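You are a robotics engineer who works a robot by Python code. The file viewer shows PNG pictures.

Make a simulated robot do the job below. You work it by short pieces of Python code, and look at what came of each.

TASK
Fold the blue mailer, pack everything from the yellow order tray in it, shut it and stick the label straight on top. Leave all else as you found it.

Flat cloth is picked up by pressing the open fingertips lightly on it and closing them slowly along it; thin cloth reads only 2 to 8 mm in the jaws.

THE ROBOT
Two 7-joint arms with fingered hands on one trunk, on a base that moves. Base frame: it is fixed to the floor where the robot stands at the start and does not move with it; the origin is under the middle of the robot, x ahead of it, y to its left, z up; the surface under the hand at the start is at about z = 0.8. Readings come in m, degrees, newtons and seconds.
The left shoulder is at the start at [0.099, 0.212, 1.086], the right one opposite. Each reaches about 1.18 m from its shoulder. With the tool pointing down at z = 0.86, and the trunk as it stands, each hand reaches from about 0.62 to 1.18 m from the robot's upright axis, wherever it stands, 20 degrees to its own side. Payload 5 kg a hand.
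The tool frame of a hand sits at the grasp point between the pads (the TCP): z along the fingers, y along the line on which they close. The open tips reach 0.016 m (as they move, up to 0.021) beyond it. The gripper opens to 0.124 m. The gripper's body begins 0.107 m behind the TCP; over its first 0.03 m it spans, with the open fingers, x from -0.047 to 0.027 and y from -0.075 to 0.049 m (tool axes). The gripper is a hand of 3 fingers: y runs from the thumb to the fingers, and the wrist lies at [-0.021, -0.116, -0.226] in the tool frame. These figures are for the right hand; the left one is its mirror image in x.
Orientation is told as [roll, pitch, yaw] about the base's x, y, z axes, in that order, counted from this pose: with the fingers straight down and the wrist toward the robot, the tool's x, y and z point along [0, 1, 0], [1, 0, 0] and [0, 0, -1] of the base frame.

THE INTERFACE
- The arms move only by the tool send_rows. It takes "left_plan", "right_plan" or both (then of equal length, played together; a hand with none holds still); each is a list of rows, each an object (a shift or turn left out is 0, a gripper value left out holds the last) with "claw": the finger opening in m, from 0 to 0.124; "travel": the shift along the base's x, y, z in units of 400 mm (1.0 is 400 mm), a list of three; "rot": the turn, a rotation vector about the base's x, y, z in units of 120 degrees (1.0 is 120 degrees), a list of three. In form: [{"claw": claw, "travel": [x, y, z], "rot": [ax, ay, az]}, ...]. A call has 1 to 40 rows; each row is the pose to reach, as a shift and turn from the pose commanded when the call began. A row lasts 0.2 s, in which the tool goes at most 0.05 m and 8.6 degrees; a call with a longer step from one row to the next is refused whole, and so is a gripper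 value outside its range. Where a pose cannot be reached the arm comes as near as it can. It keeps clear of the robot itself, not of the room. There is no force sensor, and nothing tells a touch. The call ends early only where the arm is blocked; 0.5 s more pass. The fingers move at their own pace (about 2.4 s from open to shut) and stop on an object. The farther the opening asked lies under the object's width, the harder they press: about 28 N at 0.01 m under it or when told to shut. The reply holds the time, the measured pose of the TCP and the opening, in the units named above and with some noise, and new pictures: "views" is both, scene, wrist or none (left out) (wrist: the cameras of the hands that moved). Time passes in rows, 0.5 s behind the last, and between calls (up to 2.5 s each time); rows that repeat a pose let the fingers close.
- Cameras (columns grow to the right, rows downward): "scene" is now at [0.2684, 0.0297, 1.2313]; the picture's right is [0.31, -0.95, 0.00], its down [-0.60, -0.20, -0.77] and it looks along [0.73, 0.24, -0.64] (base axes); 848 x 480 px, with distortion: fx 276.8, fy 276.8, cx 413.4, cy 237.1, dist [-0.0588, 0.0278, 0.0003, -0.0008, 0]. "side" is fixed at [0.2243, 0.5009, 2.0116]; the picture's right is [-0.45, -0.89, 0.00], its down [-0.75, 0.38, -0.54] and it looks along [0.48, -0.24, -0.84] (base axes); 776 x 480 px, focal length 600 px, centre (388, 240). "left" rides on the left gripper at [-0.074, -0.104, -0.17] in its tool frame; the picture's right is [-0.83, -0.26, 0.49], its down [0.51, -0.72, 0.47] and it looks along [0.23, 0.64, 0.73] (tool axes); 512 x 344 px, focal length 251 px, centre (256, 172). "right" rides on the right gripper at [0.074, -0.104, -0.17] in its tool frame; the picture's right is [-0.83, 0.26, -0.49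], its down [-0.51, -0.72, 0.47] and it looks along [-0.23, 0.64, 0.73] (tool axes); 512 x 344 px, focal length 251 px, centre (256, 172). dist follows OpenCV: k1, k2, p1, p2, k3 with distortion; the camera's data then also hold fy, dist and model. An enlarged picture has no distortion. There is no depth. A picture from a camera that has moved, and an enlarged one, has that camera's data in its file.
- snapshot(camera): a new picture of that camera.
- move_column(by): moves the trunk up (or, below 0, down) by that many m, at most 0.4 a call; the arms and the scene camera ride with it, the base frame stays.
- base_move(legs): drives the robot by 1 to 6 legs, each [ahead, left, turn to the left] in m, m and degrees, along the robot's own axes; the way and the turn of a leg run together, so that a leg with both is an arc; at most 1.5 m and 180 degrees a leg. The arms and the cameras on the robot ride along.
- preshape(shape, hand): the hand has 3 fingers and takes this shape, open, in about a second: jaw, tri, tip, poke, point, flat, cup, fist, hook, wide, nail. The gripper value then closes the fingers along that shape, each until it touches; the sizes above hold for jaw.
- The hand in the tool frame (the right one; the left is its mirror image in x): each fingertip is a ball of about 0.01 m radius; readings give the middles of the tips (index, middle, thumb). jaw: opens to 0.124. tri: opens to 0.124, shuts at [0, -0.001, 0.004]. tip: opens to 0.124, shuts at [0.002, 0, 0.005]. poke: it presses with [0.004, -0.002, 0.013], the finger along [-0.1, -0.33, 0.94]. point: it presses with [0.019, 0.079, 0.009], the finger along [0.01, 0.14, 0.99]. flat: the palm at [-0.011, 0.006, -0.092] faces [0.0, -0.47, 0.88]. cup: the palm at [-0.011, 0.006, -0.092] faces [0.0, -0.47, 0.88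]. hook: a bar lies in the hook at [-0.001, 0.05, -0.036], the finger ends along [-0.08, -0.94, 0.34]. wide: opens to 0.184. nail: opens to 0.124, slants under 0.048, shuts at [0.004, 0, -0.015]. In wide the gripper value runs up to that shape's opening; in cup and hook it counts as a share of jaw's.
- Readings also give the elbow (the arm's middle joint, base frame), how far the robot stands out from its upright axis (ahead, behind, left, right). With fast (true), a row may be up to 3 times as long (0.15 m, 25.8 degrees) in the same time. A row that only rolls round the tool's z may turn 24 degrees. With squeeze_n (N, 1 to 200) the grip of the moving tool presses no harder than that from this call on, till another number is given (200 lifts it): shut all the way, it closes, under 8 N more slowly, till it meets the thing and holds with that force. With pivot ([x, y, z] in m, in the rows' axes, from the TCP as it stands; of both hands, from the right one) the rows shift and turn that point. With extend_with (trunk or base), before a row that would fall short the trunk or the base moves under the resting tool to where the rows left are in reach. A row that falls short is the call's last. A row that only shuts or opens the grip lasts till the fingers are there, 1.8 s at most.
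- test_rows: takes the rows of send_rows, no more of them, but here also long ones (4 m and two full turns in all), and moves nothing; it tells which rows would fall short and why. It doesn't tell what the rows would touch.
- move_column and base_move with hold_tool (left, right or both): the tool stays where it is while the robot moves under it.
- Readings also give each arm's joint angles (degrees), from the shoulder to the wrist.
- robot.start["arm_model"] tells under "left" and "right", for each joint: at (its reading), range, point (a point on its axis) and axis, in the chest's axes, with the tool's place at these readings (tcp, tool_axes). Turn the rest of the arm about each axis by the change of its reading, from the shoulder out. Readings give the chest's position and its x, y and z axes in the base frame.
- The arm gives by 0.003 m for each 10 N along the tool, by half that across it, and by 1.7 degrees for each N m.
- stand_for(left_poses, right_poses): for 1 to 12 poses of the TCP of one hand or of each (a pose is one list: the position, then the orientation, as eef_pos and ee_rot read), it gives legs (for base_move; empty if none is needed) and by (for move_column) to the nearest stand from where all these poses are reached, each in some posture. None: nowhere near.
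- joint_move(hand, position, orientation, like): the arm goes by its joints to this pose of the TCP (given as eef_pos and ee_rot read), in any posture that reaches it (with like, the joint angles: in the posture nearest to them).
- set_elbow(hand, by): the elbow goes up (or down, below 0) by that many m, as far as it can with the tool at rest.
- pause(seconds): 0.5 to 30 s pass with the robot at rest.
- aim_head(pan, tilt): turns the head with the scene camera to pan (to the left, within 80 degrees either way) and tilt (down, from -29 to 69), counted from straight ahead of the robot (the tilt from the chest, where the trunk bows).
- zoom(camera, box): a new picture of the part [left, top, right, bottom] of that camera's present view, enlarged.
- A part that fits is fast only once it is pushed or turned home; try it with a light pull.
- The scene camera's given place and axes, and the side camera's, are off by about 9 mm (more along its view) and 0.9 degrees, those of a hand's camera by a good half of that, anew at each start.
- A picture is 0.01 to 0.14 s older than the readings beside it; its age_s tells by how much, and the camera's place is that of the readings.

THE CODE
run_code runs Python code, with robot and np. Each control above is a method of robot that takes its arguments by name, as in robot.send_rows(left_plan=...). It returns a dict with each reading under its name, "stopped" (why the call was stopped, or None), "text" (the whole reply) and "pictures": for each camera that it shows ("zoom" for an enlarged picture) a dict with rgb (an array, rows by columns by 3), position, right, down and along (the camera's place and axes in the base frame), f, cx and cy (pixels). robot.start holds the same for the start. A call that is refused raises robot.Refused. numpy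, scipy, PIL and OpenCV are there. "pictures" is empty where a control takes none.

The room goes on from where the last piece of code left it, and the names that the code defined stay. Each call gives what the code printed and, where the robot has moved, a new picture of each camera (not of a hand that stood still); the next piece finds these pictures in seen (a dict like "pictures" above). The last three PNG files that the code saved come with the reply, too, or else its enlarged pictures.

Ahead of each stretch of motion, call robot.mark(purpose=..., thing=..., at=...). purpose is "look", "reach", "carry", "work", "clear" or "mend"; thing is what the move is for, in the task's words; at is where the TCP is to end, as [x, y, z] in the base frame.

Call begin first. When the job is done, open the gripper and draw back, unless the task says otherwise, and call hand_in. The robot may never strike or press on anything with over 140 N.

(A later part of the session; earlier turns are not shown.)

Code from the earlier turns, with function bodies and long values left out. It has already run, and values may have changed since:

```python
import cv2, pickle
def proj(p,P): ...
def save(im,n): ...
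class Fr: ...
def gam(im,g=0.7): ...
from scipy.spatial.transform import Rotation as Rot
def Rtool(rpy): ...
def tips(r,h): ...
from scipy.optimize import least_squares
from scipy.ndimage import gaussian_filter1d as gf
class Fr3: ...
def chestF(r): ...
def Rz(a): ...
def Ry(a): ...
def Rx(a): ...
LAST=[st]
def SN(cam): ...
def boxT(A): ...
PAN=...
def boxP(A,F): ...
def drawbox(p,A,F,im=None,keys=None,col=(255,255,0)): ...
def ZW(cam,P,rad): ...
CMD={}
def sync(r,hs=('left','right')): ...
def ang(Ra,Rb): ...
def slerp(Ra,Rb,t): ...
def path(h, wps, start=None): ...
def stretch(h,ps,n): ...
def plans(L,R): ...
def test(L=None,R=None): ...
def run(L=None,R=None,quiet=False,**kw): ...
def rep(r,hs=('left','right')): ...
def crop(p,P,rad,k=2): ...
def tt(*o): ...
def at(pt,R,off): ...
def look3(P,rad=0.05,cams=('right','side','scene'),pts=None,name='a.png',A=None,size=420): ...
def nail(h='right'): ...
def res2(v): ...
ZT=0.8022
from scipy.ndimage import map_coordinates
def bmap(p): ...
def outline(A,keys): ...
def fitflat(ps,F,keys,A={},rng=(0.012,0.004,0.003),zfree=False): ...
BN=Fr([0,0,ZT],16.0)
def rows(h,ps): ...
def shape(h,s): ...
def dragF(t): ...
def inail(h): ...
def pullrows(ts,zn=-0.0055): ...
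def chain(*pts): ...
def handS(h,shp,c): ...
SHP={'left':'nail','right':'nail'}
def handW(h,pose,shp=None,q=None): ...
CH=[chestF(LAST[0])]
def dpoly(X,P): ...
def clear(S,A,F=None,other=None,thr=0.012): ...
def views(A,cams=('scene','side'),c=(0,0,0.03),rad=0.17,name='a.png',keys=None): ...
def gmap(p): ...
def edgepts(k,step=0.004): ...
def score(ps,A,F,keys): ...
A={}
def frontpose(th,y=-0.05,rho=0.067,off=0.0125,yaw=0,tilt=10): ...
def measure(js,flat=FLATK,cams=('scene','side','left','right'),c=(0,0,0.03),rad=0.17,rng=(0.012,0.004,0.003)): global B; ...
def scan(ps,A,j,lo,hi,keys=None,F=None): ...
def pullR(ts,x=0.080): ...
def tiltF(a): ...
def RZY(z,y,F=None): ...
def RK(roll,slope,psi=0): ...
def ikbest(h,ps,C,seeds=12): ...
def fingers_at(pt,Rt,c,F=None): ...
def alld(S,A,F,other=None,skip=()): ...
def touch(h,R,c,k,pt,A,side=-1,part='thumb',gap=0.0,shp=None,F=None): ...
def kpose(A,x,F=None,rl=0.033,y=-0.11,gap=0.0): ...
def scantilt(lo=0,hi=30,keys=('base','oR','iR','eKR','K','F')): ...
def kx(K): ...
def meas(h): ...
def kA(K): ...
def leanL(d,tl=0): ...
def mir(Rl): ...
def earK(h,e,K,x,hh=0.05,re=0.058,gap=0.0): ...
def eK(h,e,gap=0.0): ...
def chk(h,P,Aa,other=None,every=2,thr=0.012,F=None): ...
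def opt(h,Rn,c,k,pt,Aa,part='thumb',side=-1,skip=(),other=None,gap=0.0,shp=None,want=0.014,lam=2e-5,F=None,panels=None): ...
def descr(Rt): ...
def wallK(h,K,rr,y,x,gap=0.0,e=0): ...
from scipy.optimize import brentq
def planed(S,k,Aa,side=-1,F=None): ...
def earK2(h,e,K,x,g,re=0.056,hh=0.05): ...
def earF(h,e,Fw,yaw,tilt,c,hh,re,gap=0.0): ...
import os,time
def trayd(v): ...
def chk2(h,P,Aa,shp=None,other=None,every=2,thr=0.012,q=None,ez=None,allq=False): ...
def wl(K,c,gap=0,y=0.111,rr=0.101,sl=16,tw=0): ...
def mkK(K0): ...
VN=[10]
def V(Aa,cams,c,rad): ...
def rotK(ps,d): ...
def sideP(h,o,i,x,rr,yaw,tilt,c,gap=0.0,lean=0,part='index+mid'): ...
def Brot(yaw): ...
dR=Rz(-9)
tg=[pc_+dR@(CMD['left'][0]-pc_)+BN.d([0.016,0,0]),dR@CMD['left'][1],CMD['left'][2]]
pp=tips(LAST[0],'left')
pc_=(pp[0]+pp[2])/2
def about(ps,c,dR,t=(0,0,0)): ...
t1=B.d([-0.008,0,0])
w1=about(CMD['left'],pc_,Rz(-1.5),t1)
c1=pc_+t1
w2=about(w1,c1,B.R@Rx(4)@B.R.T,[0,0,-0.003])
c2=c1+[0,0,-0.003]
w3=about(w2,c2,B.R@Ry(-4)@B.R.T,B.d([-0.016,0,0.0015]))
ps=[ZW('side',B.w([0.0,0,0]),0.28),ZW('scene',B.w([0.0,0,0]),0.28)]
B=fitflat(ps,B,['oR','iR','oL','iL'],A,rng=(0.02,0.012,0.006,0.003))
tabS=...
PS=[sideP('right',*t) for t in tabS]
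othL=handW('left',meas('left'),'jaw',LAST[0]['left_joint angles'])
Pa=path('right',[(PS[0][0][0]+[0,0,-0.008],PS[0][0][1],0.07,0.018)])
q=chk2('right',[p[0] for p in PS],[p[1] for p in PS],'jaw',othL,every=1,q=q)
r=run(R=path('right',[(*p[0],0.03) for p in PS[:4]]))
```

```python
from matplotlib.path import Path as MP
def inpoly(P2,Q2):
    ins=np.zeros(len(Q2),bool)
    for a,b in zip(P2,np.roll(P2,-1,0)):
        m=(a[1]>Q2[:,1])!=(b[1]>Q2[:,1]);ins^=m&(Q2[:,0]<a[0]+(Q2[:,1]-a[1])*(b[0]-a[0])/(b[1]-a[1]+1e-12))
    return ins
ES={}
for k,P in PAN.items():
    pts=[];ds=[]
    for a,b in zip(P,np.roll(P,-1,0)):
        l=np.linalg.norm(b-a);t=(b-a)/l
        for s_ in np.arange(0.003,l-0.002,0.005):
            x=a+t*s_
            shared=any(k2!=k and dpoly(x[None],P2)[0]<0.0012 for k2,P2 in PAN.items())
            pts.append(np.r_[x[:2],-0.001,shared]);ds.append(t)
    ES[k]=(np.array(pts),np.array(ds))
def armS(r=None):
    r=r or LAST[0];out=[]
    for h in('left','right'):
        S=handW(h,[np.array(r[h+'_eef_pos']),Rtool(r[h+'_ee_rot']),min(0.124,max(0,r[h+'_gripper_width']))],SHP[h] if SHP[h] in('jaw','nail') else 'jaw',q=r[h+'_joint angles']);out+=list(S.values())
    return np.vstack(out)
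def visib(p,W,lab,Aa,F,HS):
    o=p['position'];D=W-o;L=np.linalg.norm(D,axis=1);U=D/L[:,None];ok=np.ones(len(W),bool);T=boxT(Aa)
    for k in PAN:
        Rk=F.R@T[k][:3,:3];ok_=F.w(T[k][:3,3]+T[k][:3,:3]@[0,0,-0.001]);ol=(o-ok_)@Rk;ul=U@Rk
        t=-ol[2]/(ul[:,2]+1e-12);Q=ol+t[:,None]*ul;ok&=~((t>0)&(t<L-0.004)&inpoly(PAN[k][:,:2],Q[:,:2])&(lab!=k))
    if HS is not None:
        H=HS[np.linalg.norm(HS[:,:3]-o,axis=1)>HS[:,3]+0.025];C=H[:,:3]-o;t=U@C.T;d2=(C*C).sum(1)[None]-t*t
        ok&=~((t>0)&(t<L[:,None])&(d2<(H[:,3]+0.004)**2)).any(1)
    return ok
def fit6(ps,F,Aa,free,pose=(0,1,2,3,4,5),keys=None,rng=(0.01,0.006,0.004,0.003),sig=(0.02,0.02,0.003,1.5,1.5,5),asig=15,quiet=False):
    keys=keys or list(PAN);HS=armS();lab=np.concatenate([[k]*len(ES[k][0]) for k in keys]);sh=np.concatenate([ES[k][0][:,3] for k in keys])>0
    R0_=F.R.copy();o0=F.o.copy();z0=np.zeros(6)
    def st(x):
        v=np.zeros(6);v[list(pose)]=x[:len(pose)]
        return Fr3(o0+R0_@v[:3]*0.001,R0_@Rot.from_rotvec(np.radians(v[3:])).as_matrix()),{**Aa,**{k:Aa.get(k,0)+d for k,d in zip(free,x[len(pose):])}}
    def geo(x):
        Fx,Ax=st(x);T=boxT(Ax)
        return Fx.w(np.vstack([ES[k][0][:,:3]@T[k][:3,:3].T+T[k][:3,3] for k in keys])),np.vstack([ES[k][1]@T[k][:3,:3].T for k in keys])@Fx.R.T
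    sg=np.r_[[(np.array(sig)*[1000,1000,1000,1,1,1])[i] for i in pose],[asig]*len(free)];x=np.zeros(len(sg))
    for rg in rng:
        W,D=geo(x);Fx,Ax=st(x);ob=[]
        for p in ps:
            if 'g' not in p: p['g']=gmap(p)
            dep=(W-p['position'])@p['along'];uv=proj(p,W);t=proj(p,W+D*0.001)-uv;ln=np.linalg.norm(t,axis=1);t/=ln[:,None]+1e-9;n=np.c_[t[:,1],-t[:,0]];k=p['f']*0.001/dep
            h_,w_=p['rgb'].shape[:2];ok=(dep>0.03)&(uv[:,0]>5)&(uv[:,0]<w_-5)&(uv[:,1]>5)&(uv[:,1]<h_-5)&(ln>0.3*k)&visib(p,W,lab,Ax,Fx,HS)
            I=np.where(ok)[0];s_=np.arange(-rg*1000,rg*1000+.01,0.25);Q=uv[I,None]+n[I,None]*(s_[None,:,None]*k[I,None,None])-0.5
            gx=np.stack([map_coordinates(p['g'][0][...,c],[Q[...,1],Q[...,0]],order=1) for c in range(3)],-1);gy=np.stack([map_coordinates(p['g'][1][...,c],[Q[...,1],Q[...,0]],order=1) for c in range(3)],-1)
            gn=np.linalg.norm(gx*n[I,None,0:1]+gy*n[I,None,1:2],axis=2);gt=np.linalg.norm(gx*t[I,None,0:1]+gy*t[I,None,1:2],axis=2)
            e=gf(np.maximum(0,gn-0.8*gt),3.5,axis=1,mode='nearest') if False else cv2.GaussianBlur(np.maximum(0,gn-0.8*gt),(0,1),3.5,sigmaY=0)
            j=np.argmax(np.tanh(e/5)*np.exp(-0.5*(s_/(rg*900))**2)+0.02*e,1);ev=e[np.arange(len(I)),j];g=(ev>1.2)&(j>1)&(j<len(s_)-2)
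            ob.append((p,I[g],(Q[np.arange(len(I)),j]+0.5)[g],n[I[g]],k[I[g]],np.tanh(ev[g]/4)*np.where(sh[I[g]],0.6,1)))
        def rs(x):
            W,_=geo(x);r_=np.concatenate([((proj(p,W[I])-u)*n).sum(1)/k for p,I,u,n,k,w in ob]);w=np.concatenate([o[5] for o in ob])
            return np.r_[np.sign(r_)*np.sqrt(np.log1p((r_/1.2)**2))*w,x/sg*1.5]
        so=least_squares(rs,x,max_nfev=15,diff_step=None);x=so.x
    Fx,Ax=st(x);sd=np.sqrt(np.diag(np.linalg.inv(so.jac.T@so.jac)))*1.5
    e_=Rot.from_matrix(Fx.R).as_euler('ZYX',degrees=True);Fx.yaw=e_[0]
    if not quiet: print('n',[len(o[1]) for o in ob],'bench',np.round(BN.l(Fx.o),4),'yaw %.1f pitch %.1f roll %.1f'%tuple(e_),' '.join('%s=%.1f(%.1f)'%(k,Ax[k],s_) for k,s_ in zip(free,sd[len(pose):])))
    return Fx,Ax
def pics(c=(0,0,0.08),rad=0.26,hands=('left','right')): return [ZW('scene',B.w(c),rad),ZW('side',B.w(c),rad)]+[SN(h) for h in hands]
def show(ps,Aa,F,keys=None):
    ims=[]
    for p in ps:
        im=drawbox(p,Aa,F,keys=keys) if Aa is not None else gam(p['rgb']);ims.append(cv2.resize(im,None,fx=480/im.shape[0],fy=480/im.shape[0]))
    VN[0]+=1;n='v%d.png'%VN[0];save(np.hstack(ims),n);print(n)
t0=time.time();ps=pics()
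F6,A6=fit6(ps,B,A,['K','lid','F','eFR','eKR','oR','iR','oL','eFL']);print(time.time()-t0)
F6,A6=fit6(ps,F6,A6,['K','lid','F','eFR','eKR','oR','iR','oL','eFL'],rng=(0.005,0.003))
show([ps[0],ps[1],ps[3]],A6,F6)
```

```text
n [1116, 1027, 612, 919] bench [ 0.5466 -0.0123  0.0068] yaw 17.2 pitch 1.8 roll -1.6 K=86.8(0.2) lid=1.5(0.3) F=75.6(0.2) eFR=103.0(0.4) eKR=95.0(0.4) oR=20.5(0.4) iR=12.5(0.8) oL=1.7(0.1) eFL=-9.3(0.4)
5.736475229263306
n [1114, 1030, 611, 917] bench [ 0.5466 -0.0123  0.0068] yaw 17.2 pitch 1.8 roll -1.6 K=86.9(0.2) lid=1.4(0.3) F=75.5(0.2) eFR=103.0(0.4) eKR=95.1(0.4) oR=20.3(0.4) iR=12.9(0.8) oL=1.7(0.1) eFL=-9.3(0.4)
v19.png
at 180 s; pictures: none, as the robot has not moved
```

View /workdir/runs/start0/v19.png

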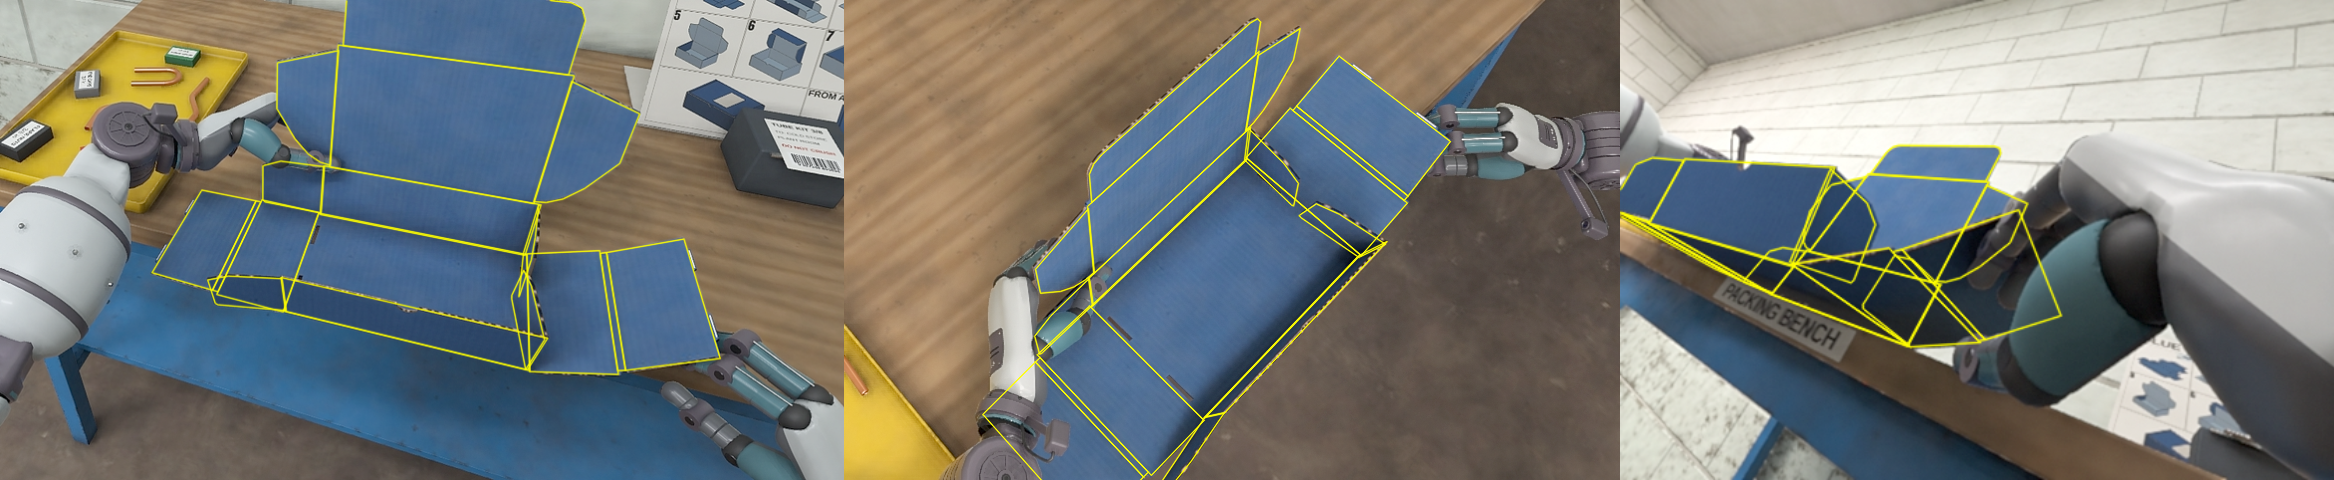

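```python
def flatB(F): return Fr(np.r_[F.o[:2],ZT],F.yaw)
B=flatB(F6);A.update(A6)
tabS=[(36,17,-0.06,0.135,53,72,0.026),(48,24,-0.058,0.136,60,70,0.03),(60,32,-0.056,0.138,67,68,0.045),(71,42,-0.054,0.14,73,66,0.06),(81,54,-0.052,0.141,78,60,(0.001,)),(88,68,-0.05,0.141,82,48,(0.001,))]
PS=[sideP('right',*t) for t in tabS];print([(np.round(B.l(p[0][0])*1000).tolist(),round(p[0][2],3)) for p in PS])
q=chk2('right',[p[0] for p in PS],[p[1] for p in PS],'jaw',othL,every=1)
r=run(R=path('right',[(*p[0],0.03) for p in PS[:4]]))
ps=pics();FK=['K','lid','F','eFR','eKR','oR','iR','oL','eFL']
F6,A6=fit6(ps,B,PS[3][1],FK,rng=(0.016,0.01,0.006,0.004,0.003))
show([ps[0],ps[1],ps[3]],A6,F6)
```

```text
[([-60.0, -255.0, 62.0], 0.026), ([-57.0, -233.0, 85.0], 0.03), ([-55.0, -205.0, 98.0], 0.045), ([-52.0, -172.0, 101.0], 0.06), ([-49.0, -139.0, 98.0], 0.06), ([-46.0, -121.0, 88.0], 0.067)]
0 [ 79  64 -95  92  49  59  17] el1.10  index-iR:1 index2-iR:4
1 [ 81  64 -93  92  40  56  26] el1.11  index-iR:1 index2-iR:11
2 [ 83  62 -92  91  32  55  35] el1.11  index-iR:1 mid-iR:11
3 [ 85  59 -92  90  25  55  42] el1.10  index-iR:1 mid-iR:8
4 [ 88  56 -92  90  17  52  50] el1.11  index-iR:1 thumb-oR:2 mid-iR:5 thumb-sR:9
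5 [ 95  54 -96  91   3  45  62] el1.14  index-iR:1 thumb-oR:2 mid-iR:2
t 182.5
  left box [ 85.5 120.5  88.6] err [ 1.4  0.  -0.4] 0.6deg w 0.008 q [ 51.  21.  -7.  80.  92. -59.   2.] el [-0.    0.36  0.86]
     tips [[102.3, 110.0, 98.3], [103.1, 118.9, 74.1], [86.1, 119.7, 89.7]] tool [[-8.9, 19.6, 4.9], [16.5, 15.0, 5.1], [-1.2, 0.9, 0.3]]
  right box [ -53.3 -170.1  101.3] err [-1.5  1.9  0.6] 0.1deg w 0.0593 q [  95.   58. -106.   90.   34.   58.   36.] el [ 0.31 -0.57  1.14]
     tips [[-55.2, -146.1, 141.2], [-31.9, -155.7, 134.8], [-56.3, -183.4, 63.3]] tool [[8.7, 45.6, 4.3], [-16.3, 38.7, 4.7], [-1.0, -40.3, 2.9]]
n [632, 361, 197, 97] bench [ 0.535  -0.004   0.0063] yaw 12.7 pitch 1.1 roll -0.0 K=79.5(0.5) lid=9.5(0.6) F=67.8(0.5) eFR=103.6(0.5) eKR=96.2(0.4) oR=72.0(0.5) iR=28.0(0.8) oL=6.3(0.4) eFL=-19.1(0.5)
v20.png
at 182 s; pictures: scene, right, side
```

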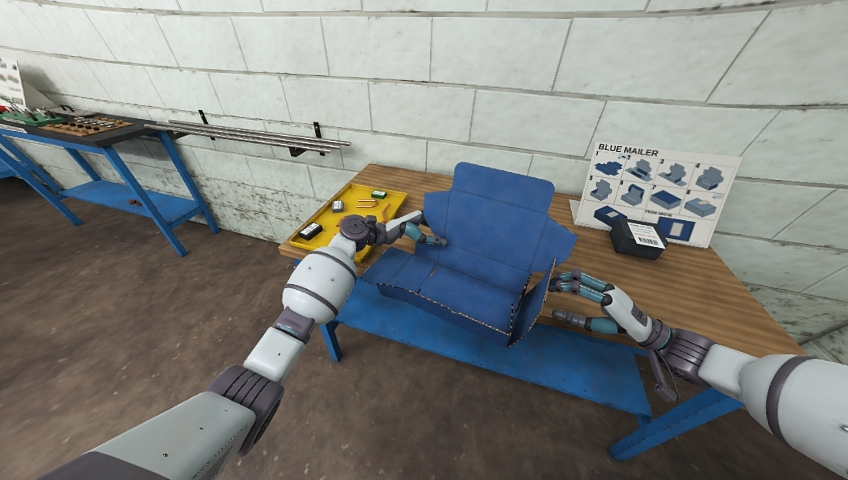

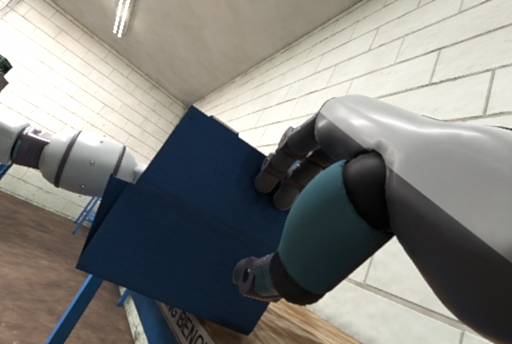

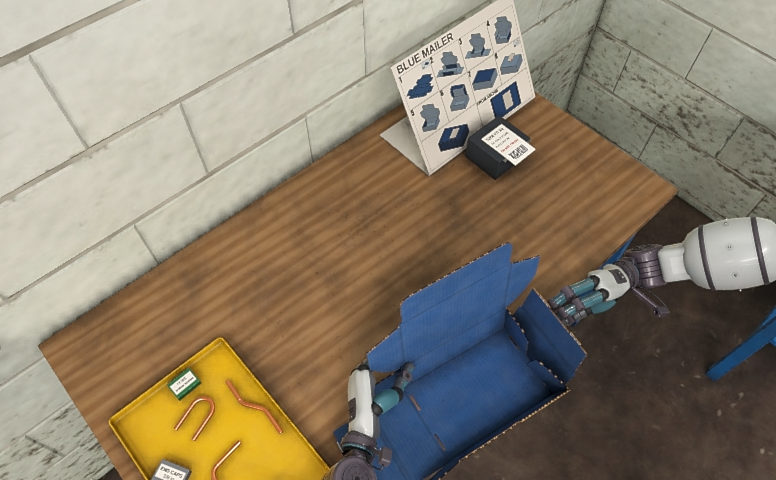

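View /workdir/runs/start0/v20.png

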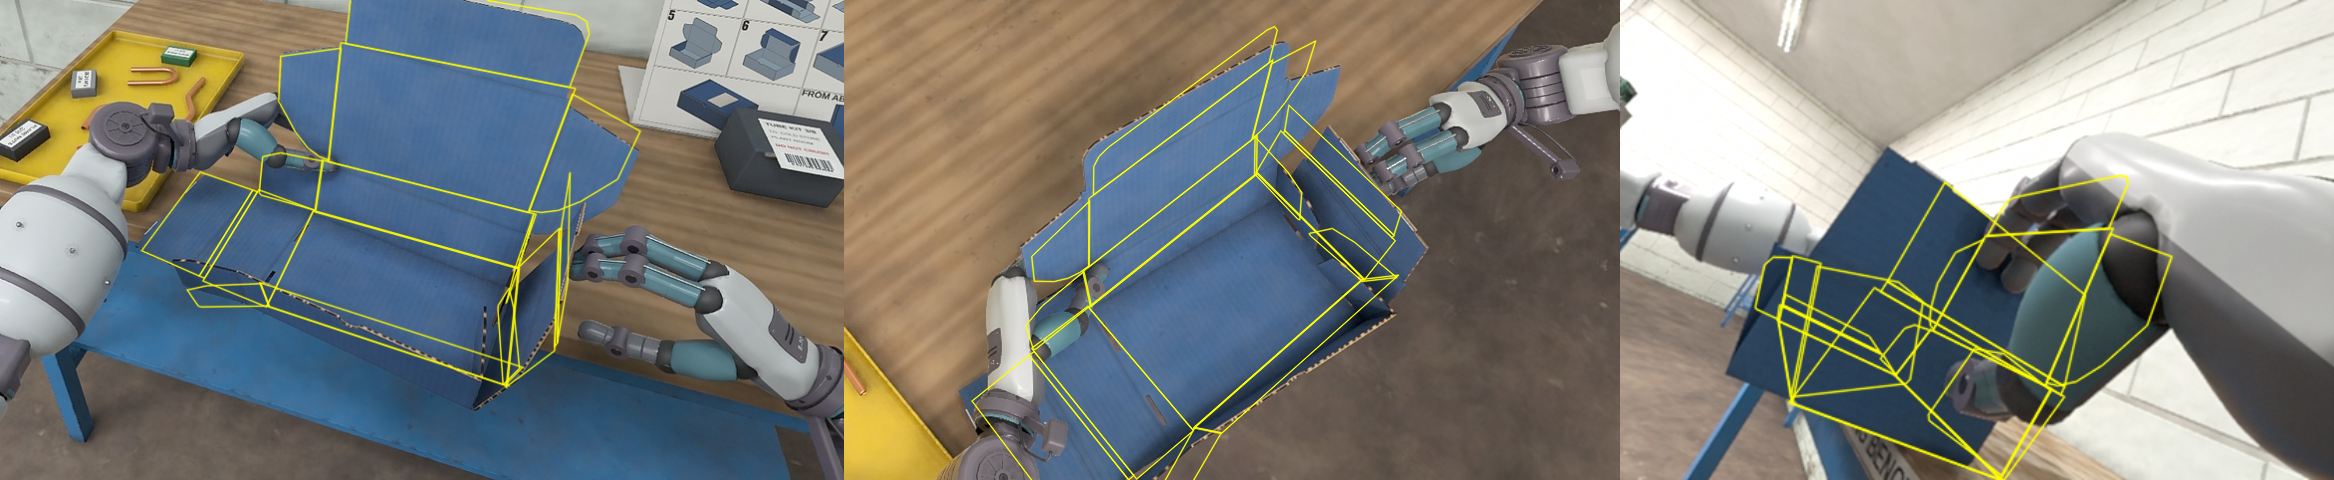

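```python
def Bpiv(yaw,F=None):
    F=F or B;pv_=F.w([0.0863,0.117,0]);return Fr(pv_-Rz(yaw)@np.array([0.0863,0.117,0]),yaw)
Ai={**A,'oR':62,'iR':25,'K':84,'lid':1,'F':75,'oL':0,'eFL':-9}
sc=[(score(ps[:2],Ai,Bpiv(y),['base','F','K','lid','dL','dR','tuck']),y) for y in np.arange(-6,14,0.5)];print(sorted(sc)[-4:])
F6,A6=fit6(ps,Bpiv(max(sc)[1]),Ai,FK,rng=(0.016,0.01,0.006,0.004))
F6,A6=fit6(ps,F6,A6,FK,rng=(0.01,0.006,0.003))
show([ps[0],ps[1],ps[3]],A6,F6);print(np.round(F6.l(tips(LAST[0],'right'))*1000),np.round(F6.l(tips(LAST[0],'left'))*1000))
print({k:np.round(BN.l(v),3).tolist() for k,v in boxP(A6,F6).items() if k in('base','iL')})
```

```text
[(np.float64(285.16490218839135), np.float64(4.5)), (np.float64(299.76088492888425), np.float64(3.5)), (np.float64(303.3545250976057), np.float64(6.5)), (np.float64(305.0364771734972), np.float64(7.0))]
n [1320, 1011, 556, 158] bench [0.5183 0.013  0.0028] yaw 4.7 pitch -0.4 roll -0.7 K=81.9(0.2) lid=1.1(0.3) F=77.2(0.2) eFR=94.2(0.4) eKR=92.8(0.3) oR=71.7(0.3) iR=12.4(0.7) oL=0.8(0.3) eFL=-11.1(0.5)
n [1277, 982, 533, 160] bench [0.5182 0.0131 0.0028] yaw 4.7 pitch -0.4 roll -0.7 K=81.9(0.2) lid=1.1(0.3) F=77.3(0.2) eFR=94.1(0.4) eKR=92.7(0.3) oR=72.0(0.3) iR=11.9(0.6) oL=0.8(0.3) eFL=-11.1(0.5)
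v21.png
[[  11. -176.  136.]
 [  36. -180.  129.]
 [  18. -211.   58.]] [[110. 109.  96.]
 [108. 118.  72.]
 [ 92. 115.  88.]]
{'base': [[0.408, -0.1, 0.004], [0.577, -0.134, 0.005], [0.629, 0.126, 0.002], [0.46, 0.16, 0.0]], 'iL': [[0.48, 0.246, 0.001], [0.643, 0.213, 0.002], [0.656, 0.291, 0.002], [0.498, 0.323, 0.001]]}
at 182 s; pictures: none, as the robot has not moved
```

View /workdir/runs/start0/v21.png

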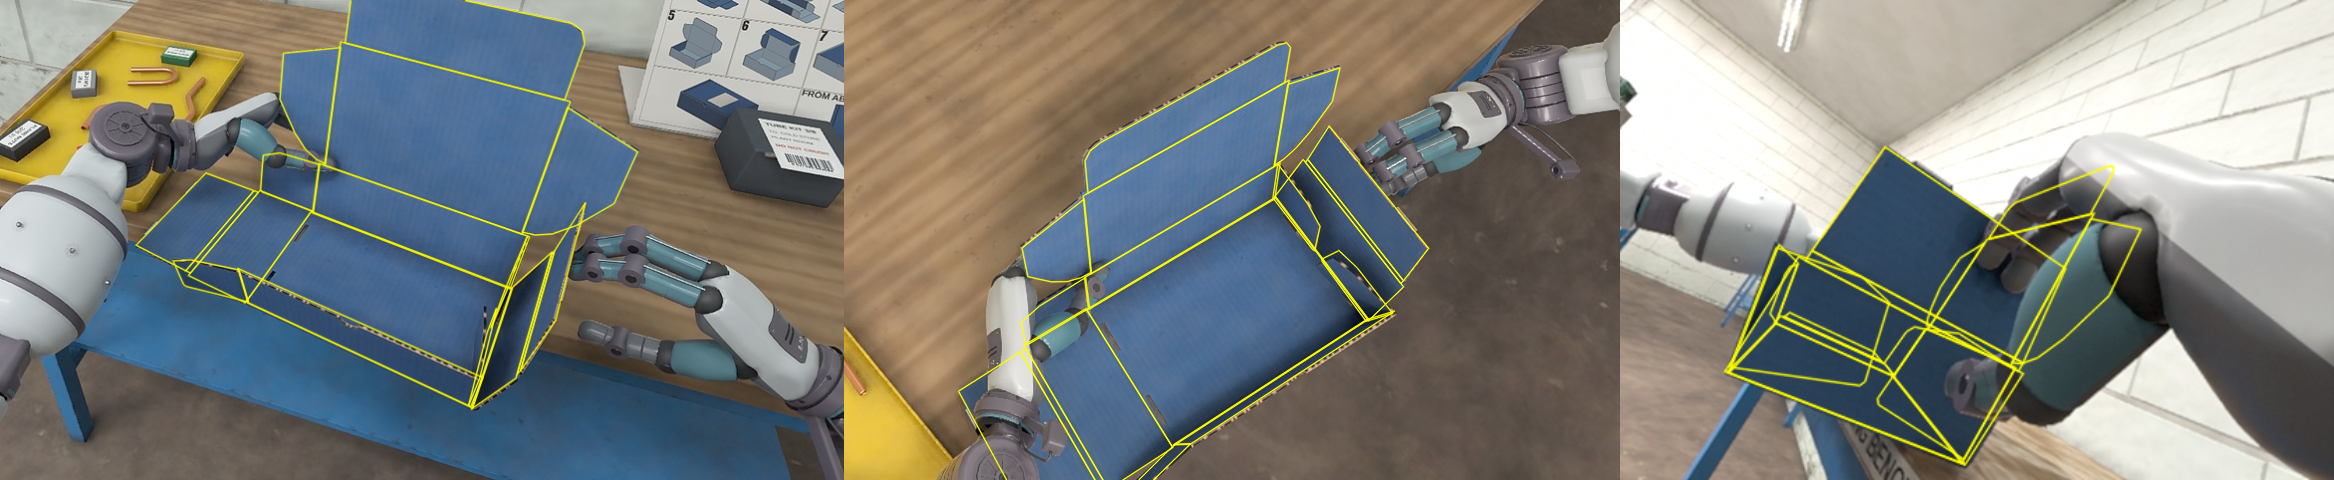

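```python
B=flatB(F6);A.update(A6);A['eFR']=103
pp=tips(LAST[0],'left');pc_=(pp[0]+pp[2])/2;tt=BN.d([0.024,-0.005,0.0])
n=9
L=[about(CMD['left'],pc_,Rz(17*i/n),tt*i/n+np.array([0,0,0.0015])) for i in range(1,n+1)]
Rr=[about(CMD['right'],pc_,Rz(17*i/n),tt*i/n+Rz(17)@B.d([0.012,0,0])*i/n) for i in range(1,n+1)]
Bp=Fr(pc_+Rz(17)@(B.o-pc_)+tt,B.yaw+17);print(BN.l(Bp.o),Bp.yaw)
CH[0]=chestF(LAST[0]);B_=B;B=Bp
chk2('left',L[-1:],A,'jaw',thr=0.001);chk2('right',Rr[-1:],A,'jaw',thr=0.015);B=B_
test(L=L,R=Rr)
robot.mark(purpose='mend',thing='blue mailer',at=list(map(float,Rr[-1][0])))
r=run(L=L,R=Rr,quiet=True)
def refit(Ai,free,yaws=np.arange(-8,8.1,0.5),F0=None,keys=['base','F','K','lid','dL','dR','tuck'],hands=('left','right'),showi=(0,1,3),c=(0,0,0.08),rad=0.26):
    global B,A,F6,PSS
    if F0 is not None: B=F0
    ps=pics(c,rad,hands);PSS=ps
    sc=[(score(ps[:2],Ai,Bpiv(B.yaw+y),keys),B.yaw+y) for y in yaws]
    F6,A6=fit6(ps,Bpiv(max(sc)[1]),Ai,free,rng=(0.016,0.01,0.006),quiet=True)
    F6,A6=fit6(ps,F6,A6,free,rng=(0.01,0.005,0.003));B=flatB(F6);A.update(A6)
    show([ps[i] for i in showi],A6,F6)
    for h in('left','right'): print(h,'tips',np.round(F6.l(tips(LAST[0],h))*1000).tolist(),'w',LAST[0][h+'_gripper_width'],'err',np.round((np.array(LAST[0][h+'_eef_pos'])-CMD[h][0])@B.R*1000,1))
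refit(A,FK,F0=Bp)
```

```text
[ 0.5742 -0.0231  0.    ] 21.72829668171521
0 [ 46  20  -8  89  76 -42  18] el0.84  index-lid:-11 index-dL:-7 index2-dL:-6 mid-K:-4 mid-lid:-4 index2-lid:-4 mid-dL:-3
0 [  94   35 -100   42   19   90   61] el1.09  index-iR:-1 mid-iR:1
9 every row is in reach
left fingertips at the last pose, as now bent (base frame): [[0.619, 0.278, 0.902], [0.614, 0.286, 0.878], [0.598, 0.277, 0.893]]
right fingertips at the last pose, as now bent (base frame): [[0.644, -0.018, 0.942], [0.668, -0.012, 0.936], [0.664, -0.049, 0.865]]
n [1082, 985, 441, 174] bench [ 0.562  -0.0158  0.0006] yaw 17.0 pitch -1.9 roll -0.1 K=79.6(0.2) lid=1.5(0.4) F=77.4(0.2) eFR=103.2(0.4) eKR=93.7(0.4) oR=71.1(0.4) iR=8.8(0.7) oL=1.3(0.3) eFL=-8.9(0.5)
v22.png
left tips [[115.0, 111.0, 95.0], [112.0, 119.0, 72.0], [95.0, 115.0, 86.0]] w 0.0069 err [ 0.4  0.3 -1. ]
right tips [[54.0, -183.0, 132.0], [80.0, -183.0, 131.0], [63.0, -216.0, 59.0]] w 0.06 err [-0.6  0.1 -0.1]
at 185 s; pictures: scene, right, left, side
```

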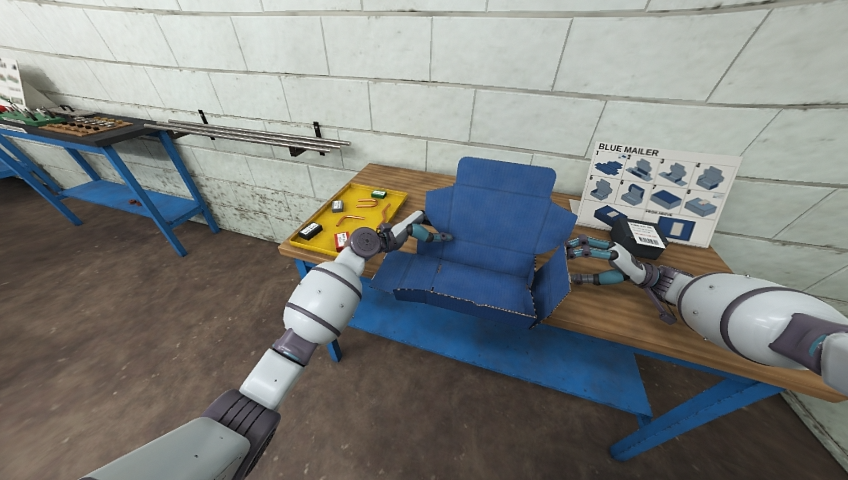

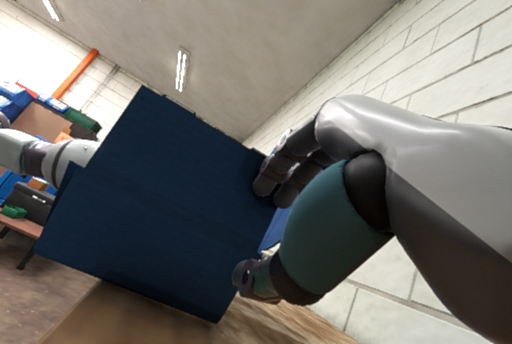

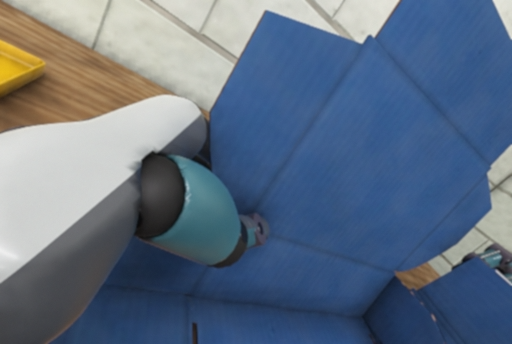

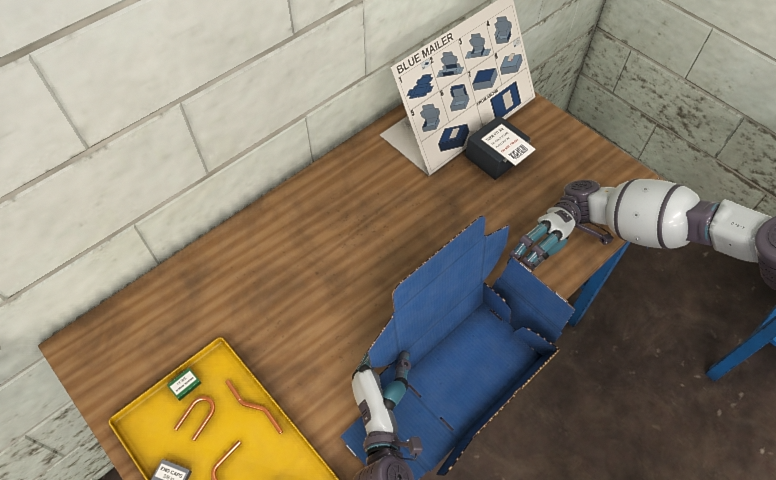

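View /workdir/runs/start0/v22.png

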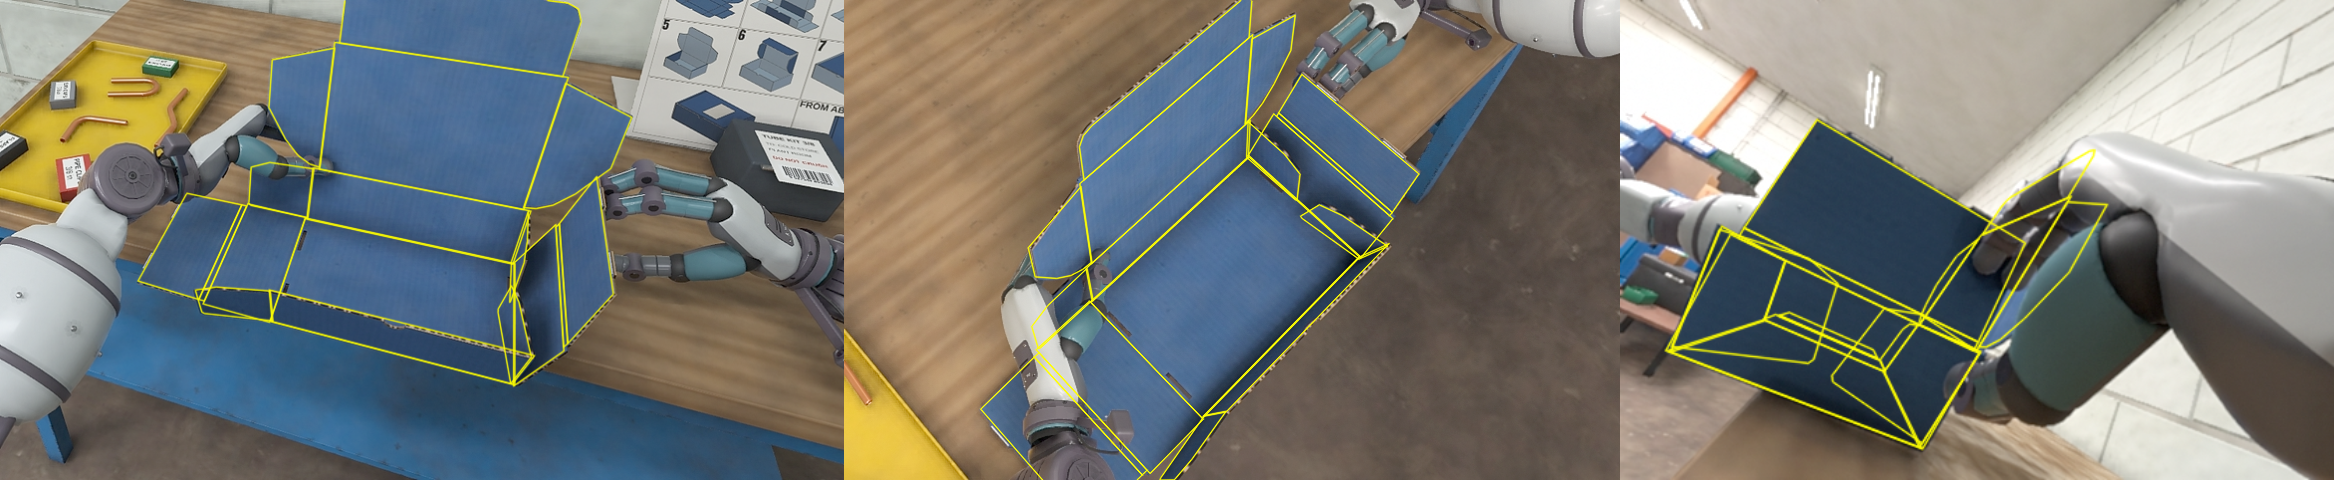

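```python
pp=tips(LAST[0],'left');pc_=(pp[0]+pp[2])/2
wL=about(CMD['left'],pc_,B.R@Ry(-2)@B.R.T,B.d([-0.006,0,-0.003]))
def sideT(h,o,i,x,rr,yaw,tilt,g,ob=90,cmax=0.075,gap=0.0,lean=0):
    # fingers on the inner wall at (o,i); thumb g off the outer wall standing at ob
    s=1 if h=='left' else -1;n='L' if s>0 else 'R';Ab={**A,'o'+n:ob}
    f=lambda c:planed(handW(h,sideP(h,o,i,x,rr,yaw,tilt,c,gap,lean)[0],'jaw')['thumb'],'o'+n,Ab)-g
    c=cmax if f(cmax)<0 else (0 if f(0)>0 else brentq(f,0,cmax))
    return sideP(h,o,i,x,rr,yaw,tilt,float(c),gap,lean)
tab1=[(80,12,0.046,0.15,88,63,0.055),(90,17,0.042,0.154,87,60,0.055),(95,30,0.04,0.154,87,55,0.06)]
tab3=[(96,48,0.038,0.152,87,46,0.003,90,0.1),(94,68,0.034,0.149,87,37,0.002,90,0.1),(92,88,0.03,0.145,87,29,0.002,90,0.1)]
PS=[sideP('right',*t) for t in tab1]+[sideT('right',*t) for t in tab3];print([(np.round(B.l(p[0][0])*1000).tolist(),round(p[0][2],3)) for p in PS])
for p in PS: p[1]['K']=83
CH[0]=chestF(LAST[0]);othL=handW('left',meas('left'),'jaw',LAST[0]['left_joint angles'])
q=chk2('right',[p[0] for p in PS],[p[1] for p in PS],'jaw',othL,every=1,allq=True,thr=0.016)
Rr=path('right',[(*p[0],0.02) for p in PS[:4]]);print(len(Rr));test(R=path('right',[(*p[0],0.02) for p in PS]))
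robot.mark(purpose='work',thing='right inner wall of the mailer',at=list(map(float,PS[-1][0][0])))
Lw=path('left',[(*wL,0.004)]);r=run(L=Lw+[Lw[-1]]*(len(Rr)-len(Lw)),R=Rr,quiet=True)
refit({**PS[3][1]},FK)
```

```text
[([54.0, -181.0, 117.0], 0.055), ([49.0, -149.0, 124.0], 0.055), ([47.0, -123.0, 118.0], 0.06), ([44.0, -114.0, 99.0], 0.081), ([40.0, -110.0, 89.0], 0.077), ([36.0, -109.0, 78.0], 0.069)]
0 [  97   39 -101   54   18   80   60] el1.12  index-iR:1 mid-iR:2
1 [ 97  41 -97  61  13  72  62] el1.12  index-iR:1 mid-iR:2
2 [ 97  41 -95  65   7  66  65] el1.12  index-iR:1 mid-iR:2 thumb-eKR:7 thumb-sR:7 thumb-oR:7 thumb-iR:9
3 [ 99  42 -96  68  -2  59  70] el1.14  index-iR:1 mid-iR:2 thumb-oR:10 thumb-eKR:11
4 [102  42 -98  72 -11  54  77] el1.15  index-iR:1 mid-iR:1 thumb-oR:7 thumb-eKR:10 thumb-sR:16
5 [104  42 -99  74 -20  50  85] el1.17  index-iR:1 mid-iR:1 thumb-oR:5 thumb-eKR:10 thumb-sR:13 thumb2-oR:13 thumb2-sR:13
8
12 every row is in reach
right fingertips at the last pose, as now bent (base frame): [[0.592, 0.08, 0.896], [0.616, 0.086, 0.895], [0.619, 0.013, 0.858]]
n [974, 850, 457, 334] bench [ 0.558  -0.0145  0.0008] yaw 16.7 pitch -0.7 roll -0.1 K=83.3(0.3) lid=0.4(0.4) F=77.9(0.2) eFR=104.8(1.4) eKR=90.3(1.3) oR=92.0(0.2) iR=56.3(0.4) oL=0.9(0.3) eFL=-8.6(0.5)
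v23.png
left tips [[111.0, 112.0, 96.0], [109.0, 120.0, 73.0], [90.0, 114.0, 88.0]] w 0.0068 err [0.4 1.6 0.8]
right tips [[43.0, -77.0, 131.0], [68.0, -77.0, 132.0], [47.0, -149.0, 60.0]] w 0.0793 err [-0.8 -0.3  0.1]
at 187 s; pictures: scene, right, left, side
```

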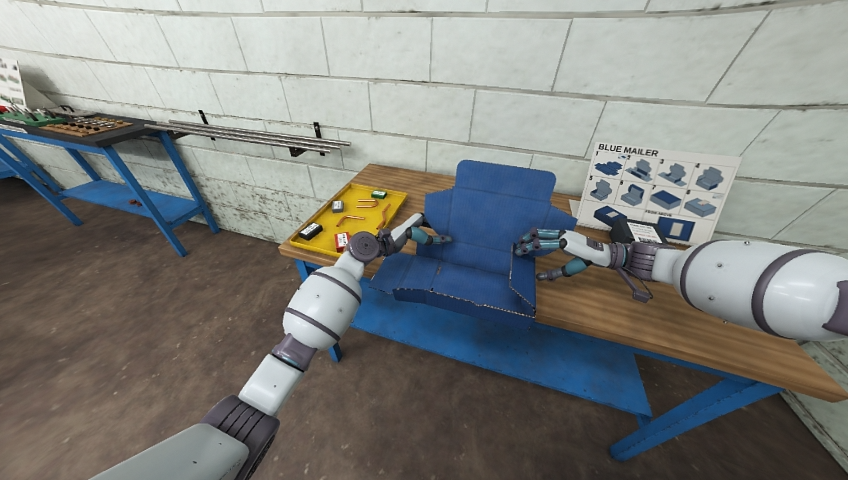

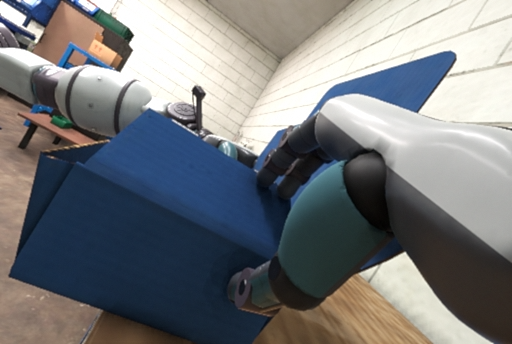

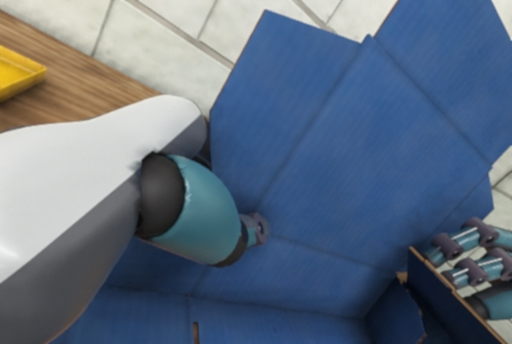

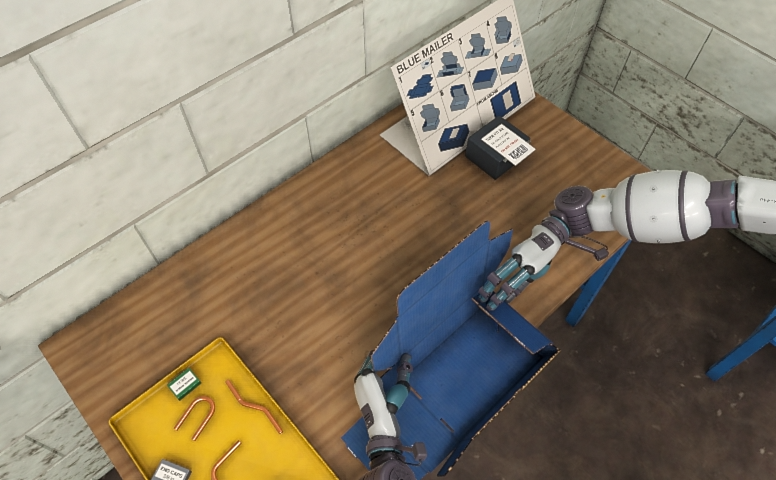

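View /workdir/runs/start0/v23.png

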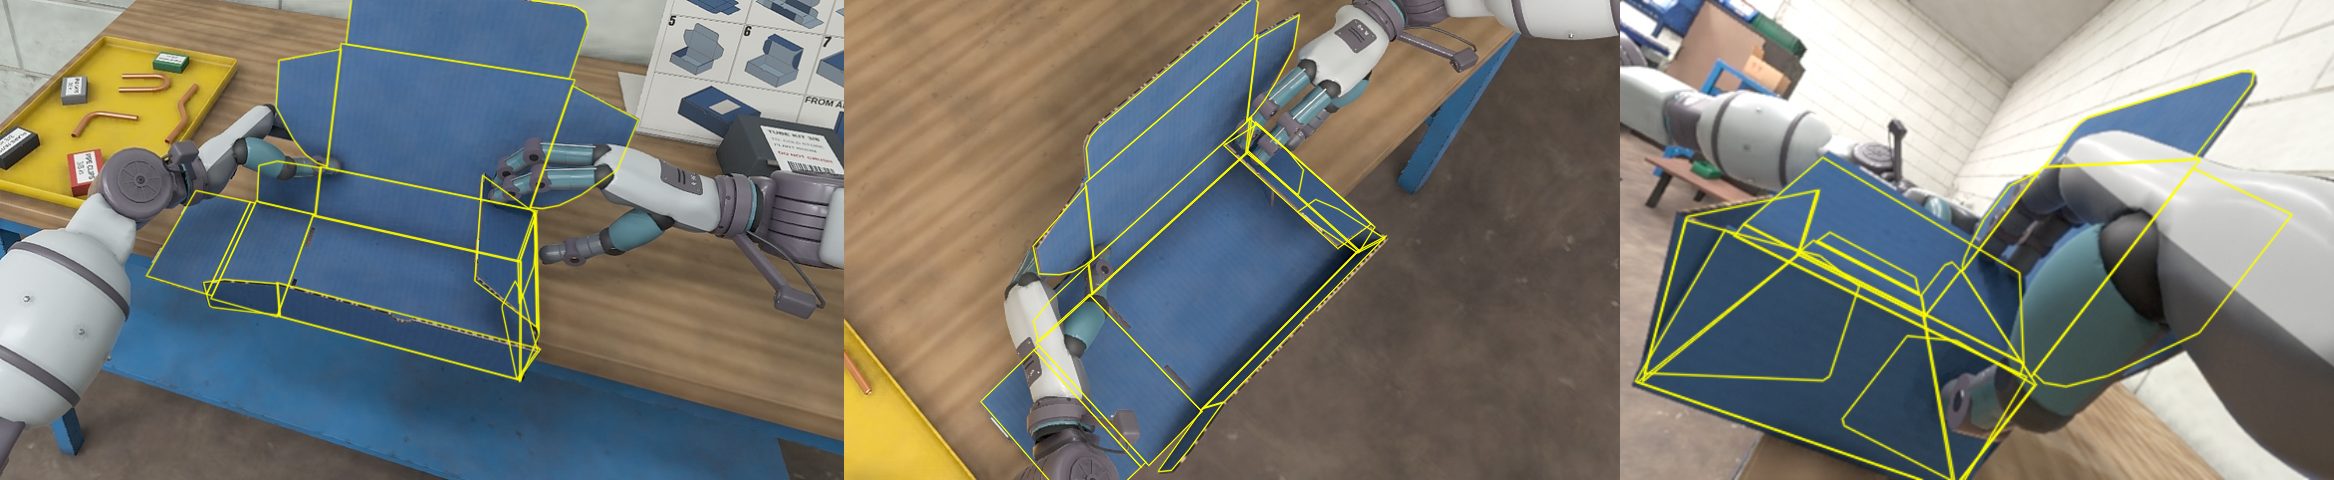

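```python
tab3=[(92,72,0.037,0.149,87,37,0.002,90,0.1),(91,90,0.031,0.146,87,29,0.002,90,0.1),(90,110,0.024,0.142,88,21,0.001,90,0.1),(90,130,0.016,0.139,89,14,0.001,90,0.1),(90,150,0.008,0.137,90,7,0.001,90,0.1)]
PS=[sideT('right',*t) for t in tab3];print([(np.round(B.l(p[0][0])*1000).tolist(),round(p[0][2],3)) for p in PS])
for p in PS: p[1]['K']=88
CH[0]=chestF(LAST[0])
q=chk2('right',[p[0] for p in PS],[p[1] for p in PS],'jaw',othL,every=1,allq=True,thr=0.016)
Rr=path('right',[(*p[0],0.012) for p in PS]);print(len(Rr))
r=run(R=Rr,quiet=True)
refit({**PS[-1][1],'K':85,'F':84,'eFR':93},['K','lid','F','oR','iR','oL','eFL'],showi=(0,1,2))
```

```text
[([43.0, -111.0, 88.0], 0.074), ([37.0, -109.0, 77.0], 0.068), ([31.0, -110.0, 66.0], 0.057), ([24.0, -113.0, 55.0], 0.047), ([16.0, -119.0, 46.0], 0.033)]
0 [ 109   41 -111   72    2   53   69] el1.19  index-iR:1 mid-iR:1 thumb-oR:5 thumb-eKR:7 palm-dR:12 thumb-sR:14 thumb2-sR:16
1 [ 109   41 -108   75  -11   49   79] el1.20  mid-iR:1 index-iR:1 thumb-oR:4 thumb-eKR:7 thumb2-oR:12 thumb-sR:12 thumb2-sR:12
2 [ 110   41 -107   77  -24   47   89] el1.20  mid-iR:1 index-iR:1 thumb-oR:2 thumb-eKR:6 thumb2-oR:8 thumb-sR:9 thumb2-sR:9
3 [ 110   40 -107   79  -35   47   98] el1.20  mid-iR:1 index-iR:1 thumb-oR:2 thumb-eKR:6 thumb2-oR:6 thumb2-sR:7 thumb-sR:10
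4 [ 111   40 -106   80  -46   48  106] el1.21  index-iR:1 mid-iR:1 thumb-oR:2 thumb2-oR:5 thumb2-sR:5 thumb-eKR:6 thumb2-eKR:9
10
n [945, 884, 373, 747] bench [ 0.5544 -0.0139  0.0007] yaw 15.8 pitch -0.2 roll -0.3 K=82.0(0.3) lid=3.1(0.4) F=83.3(0.2) oR=92.7(0.2) iR=133.4(0.3) oL=0.5(0.2) eFL=-8.8(0.3)
v24.png
left tips [[111.0, 113.0, 98.0], [110.0, 122.0, 74.0], [91.0, 115.0, 89.0]] w 0.0075 err [0.1 1.6 0.4]
right tips [[30.0, -68.0, 84.0], [52.0, -66.0, 86.0], [31.0, -141.0, 70.0]] w 0.0613 err [10.6  4.7 33.4]
at 190 s; pictures: scene, right, side
```

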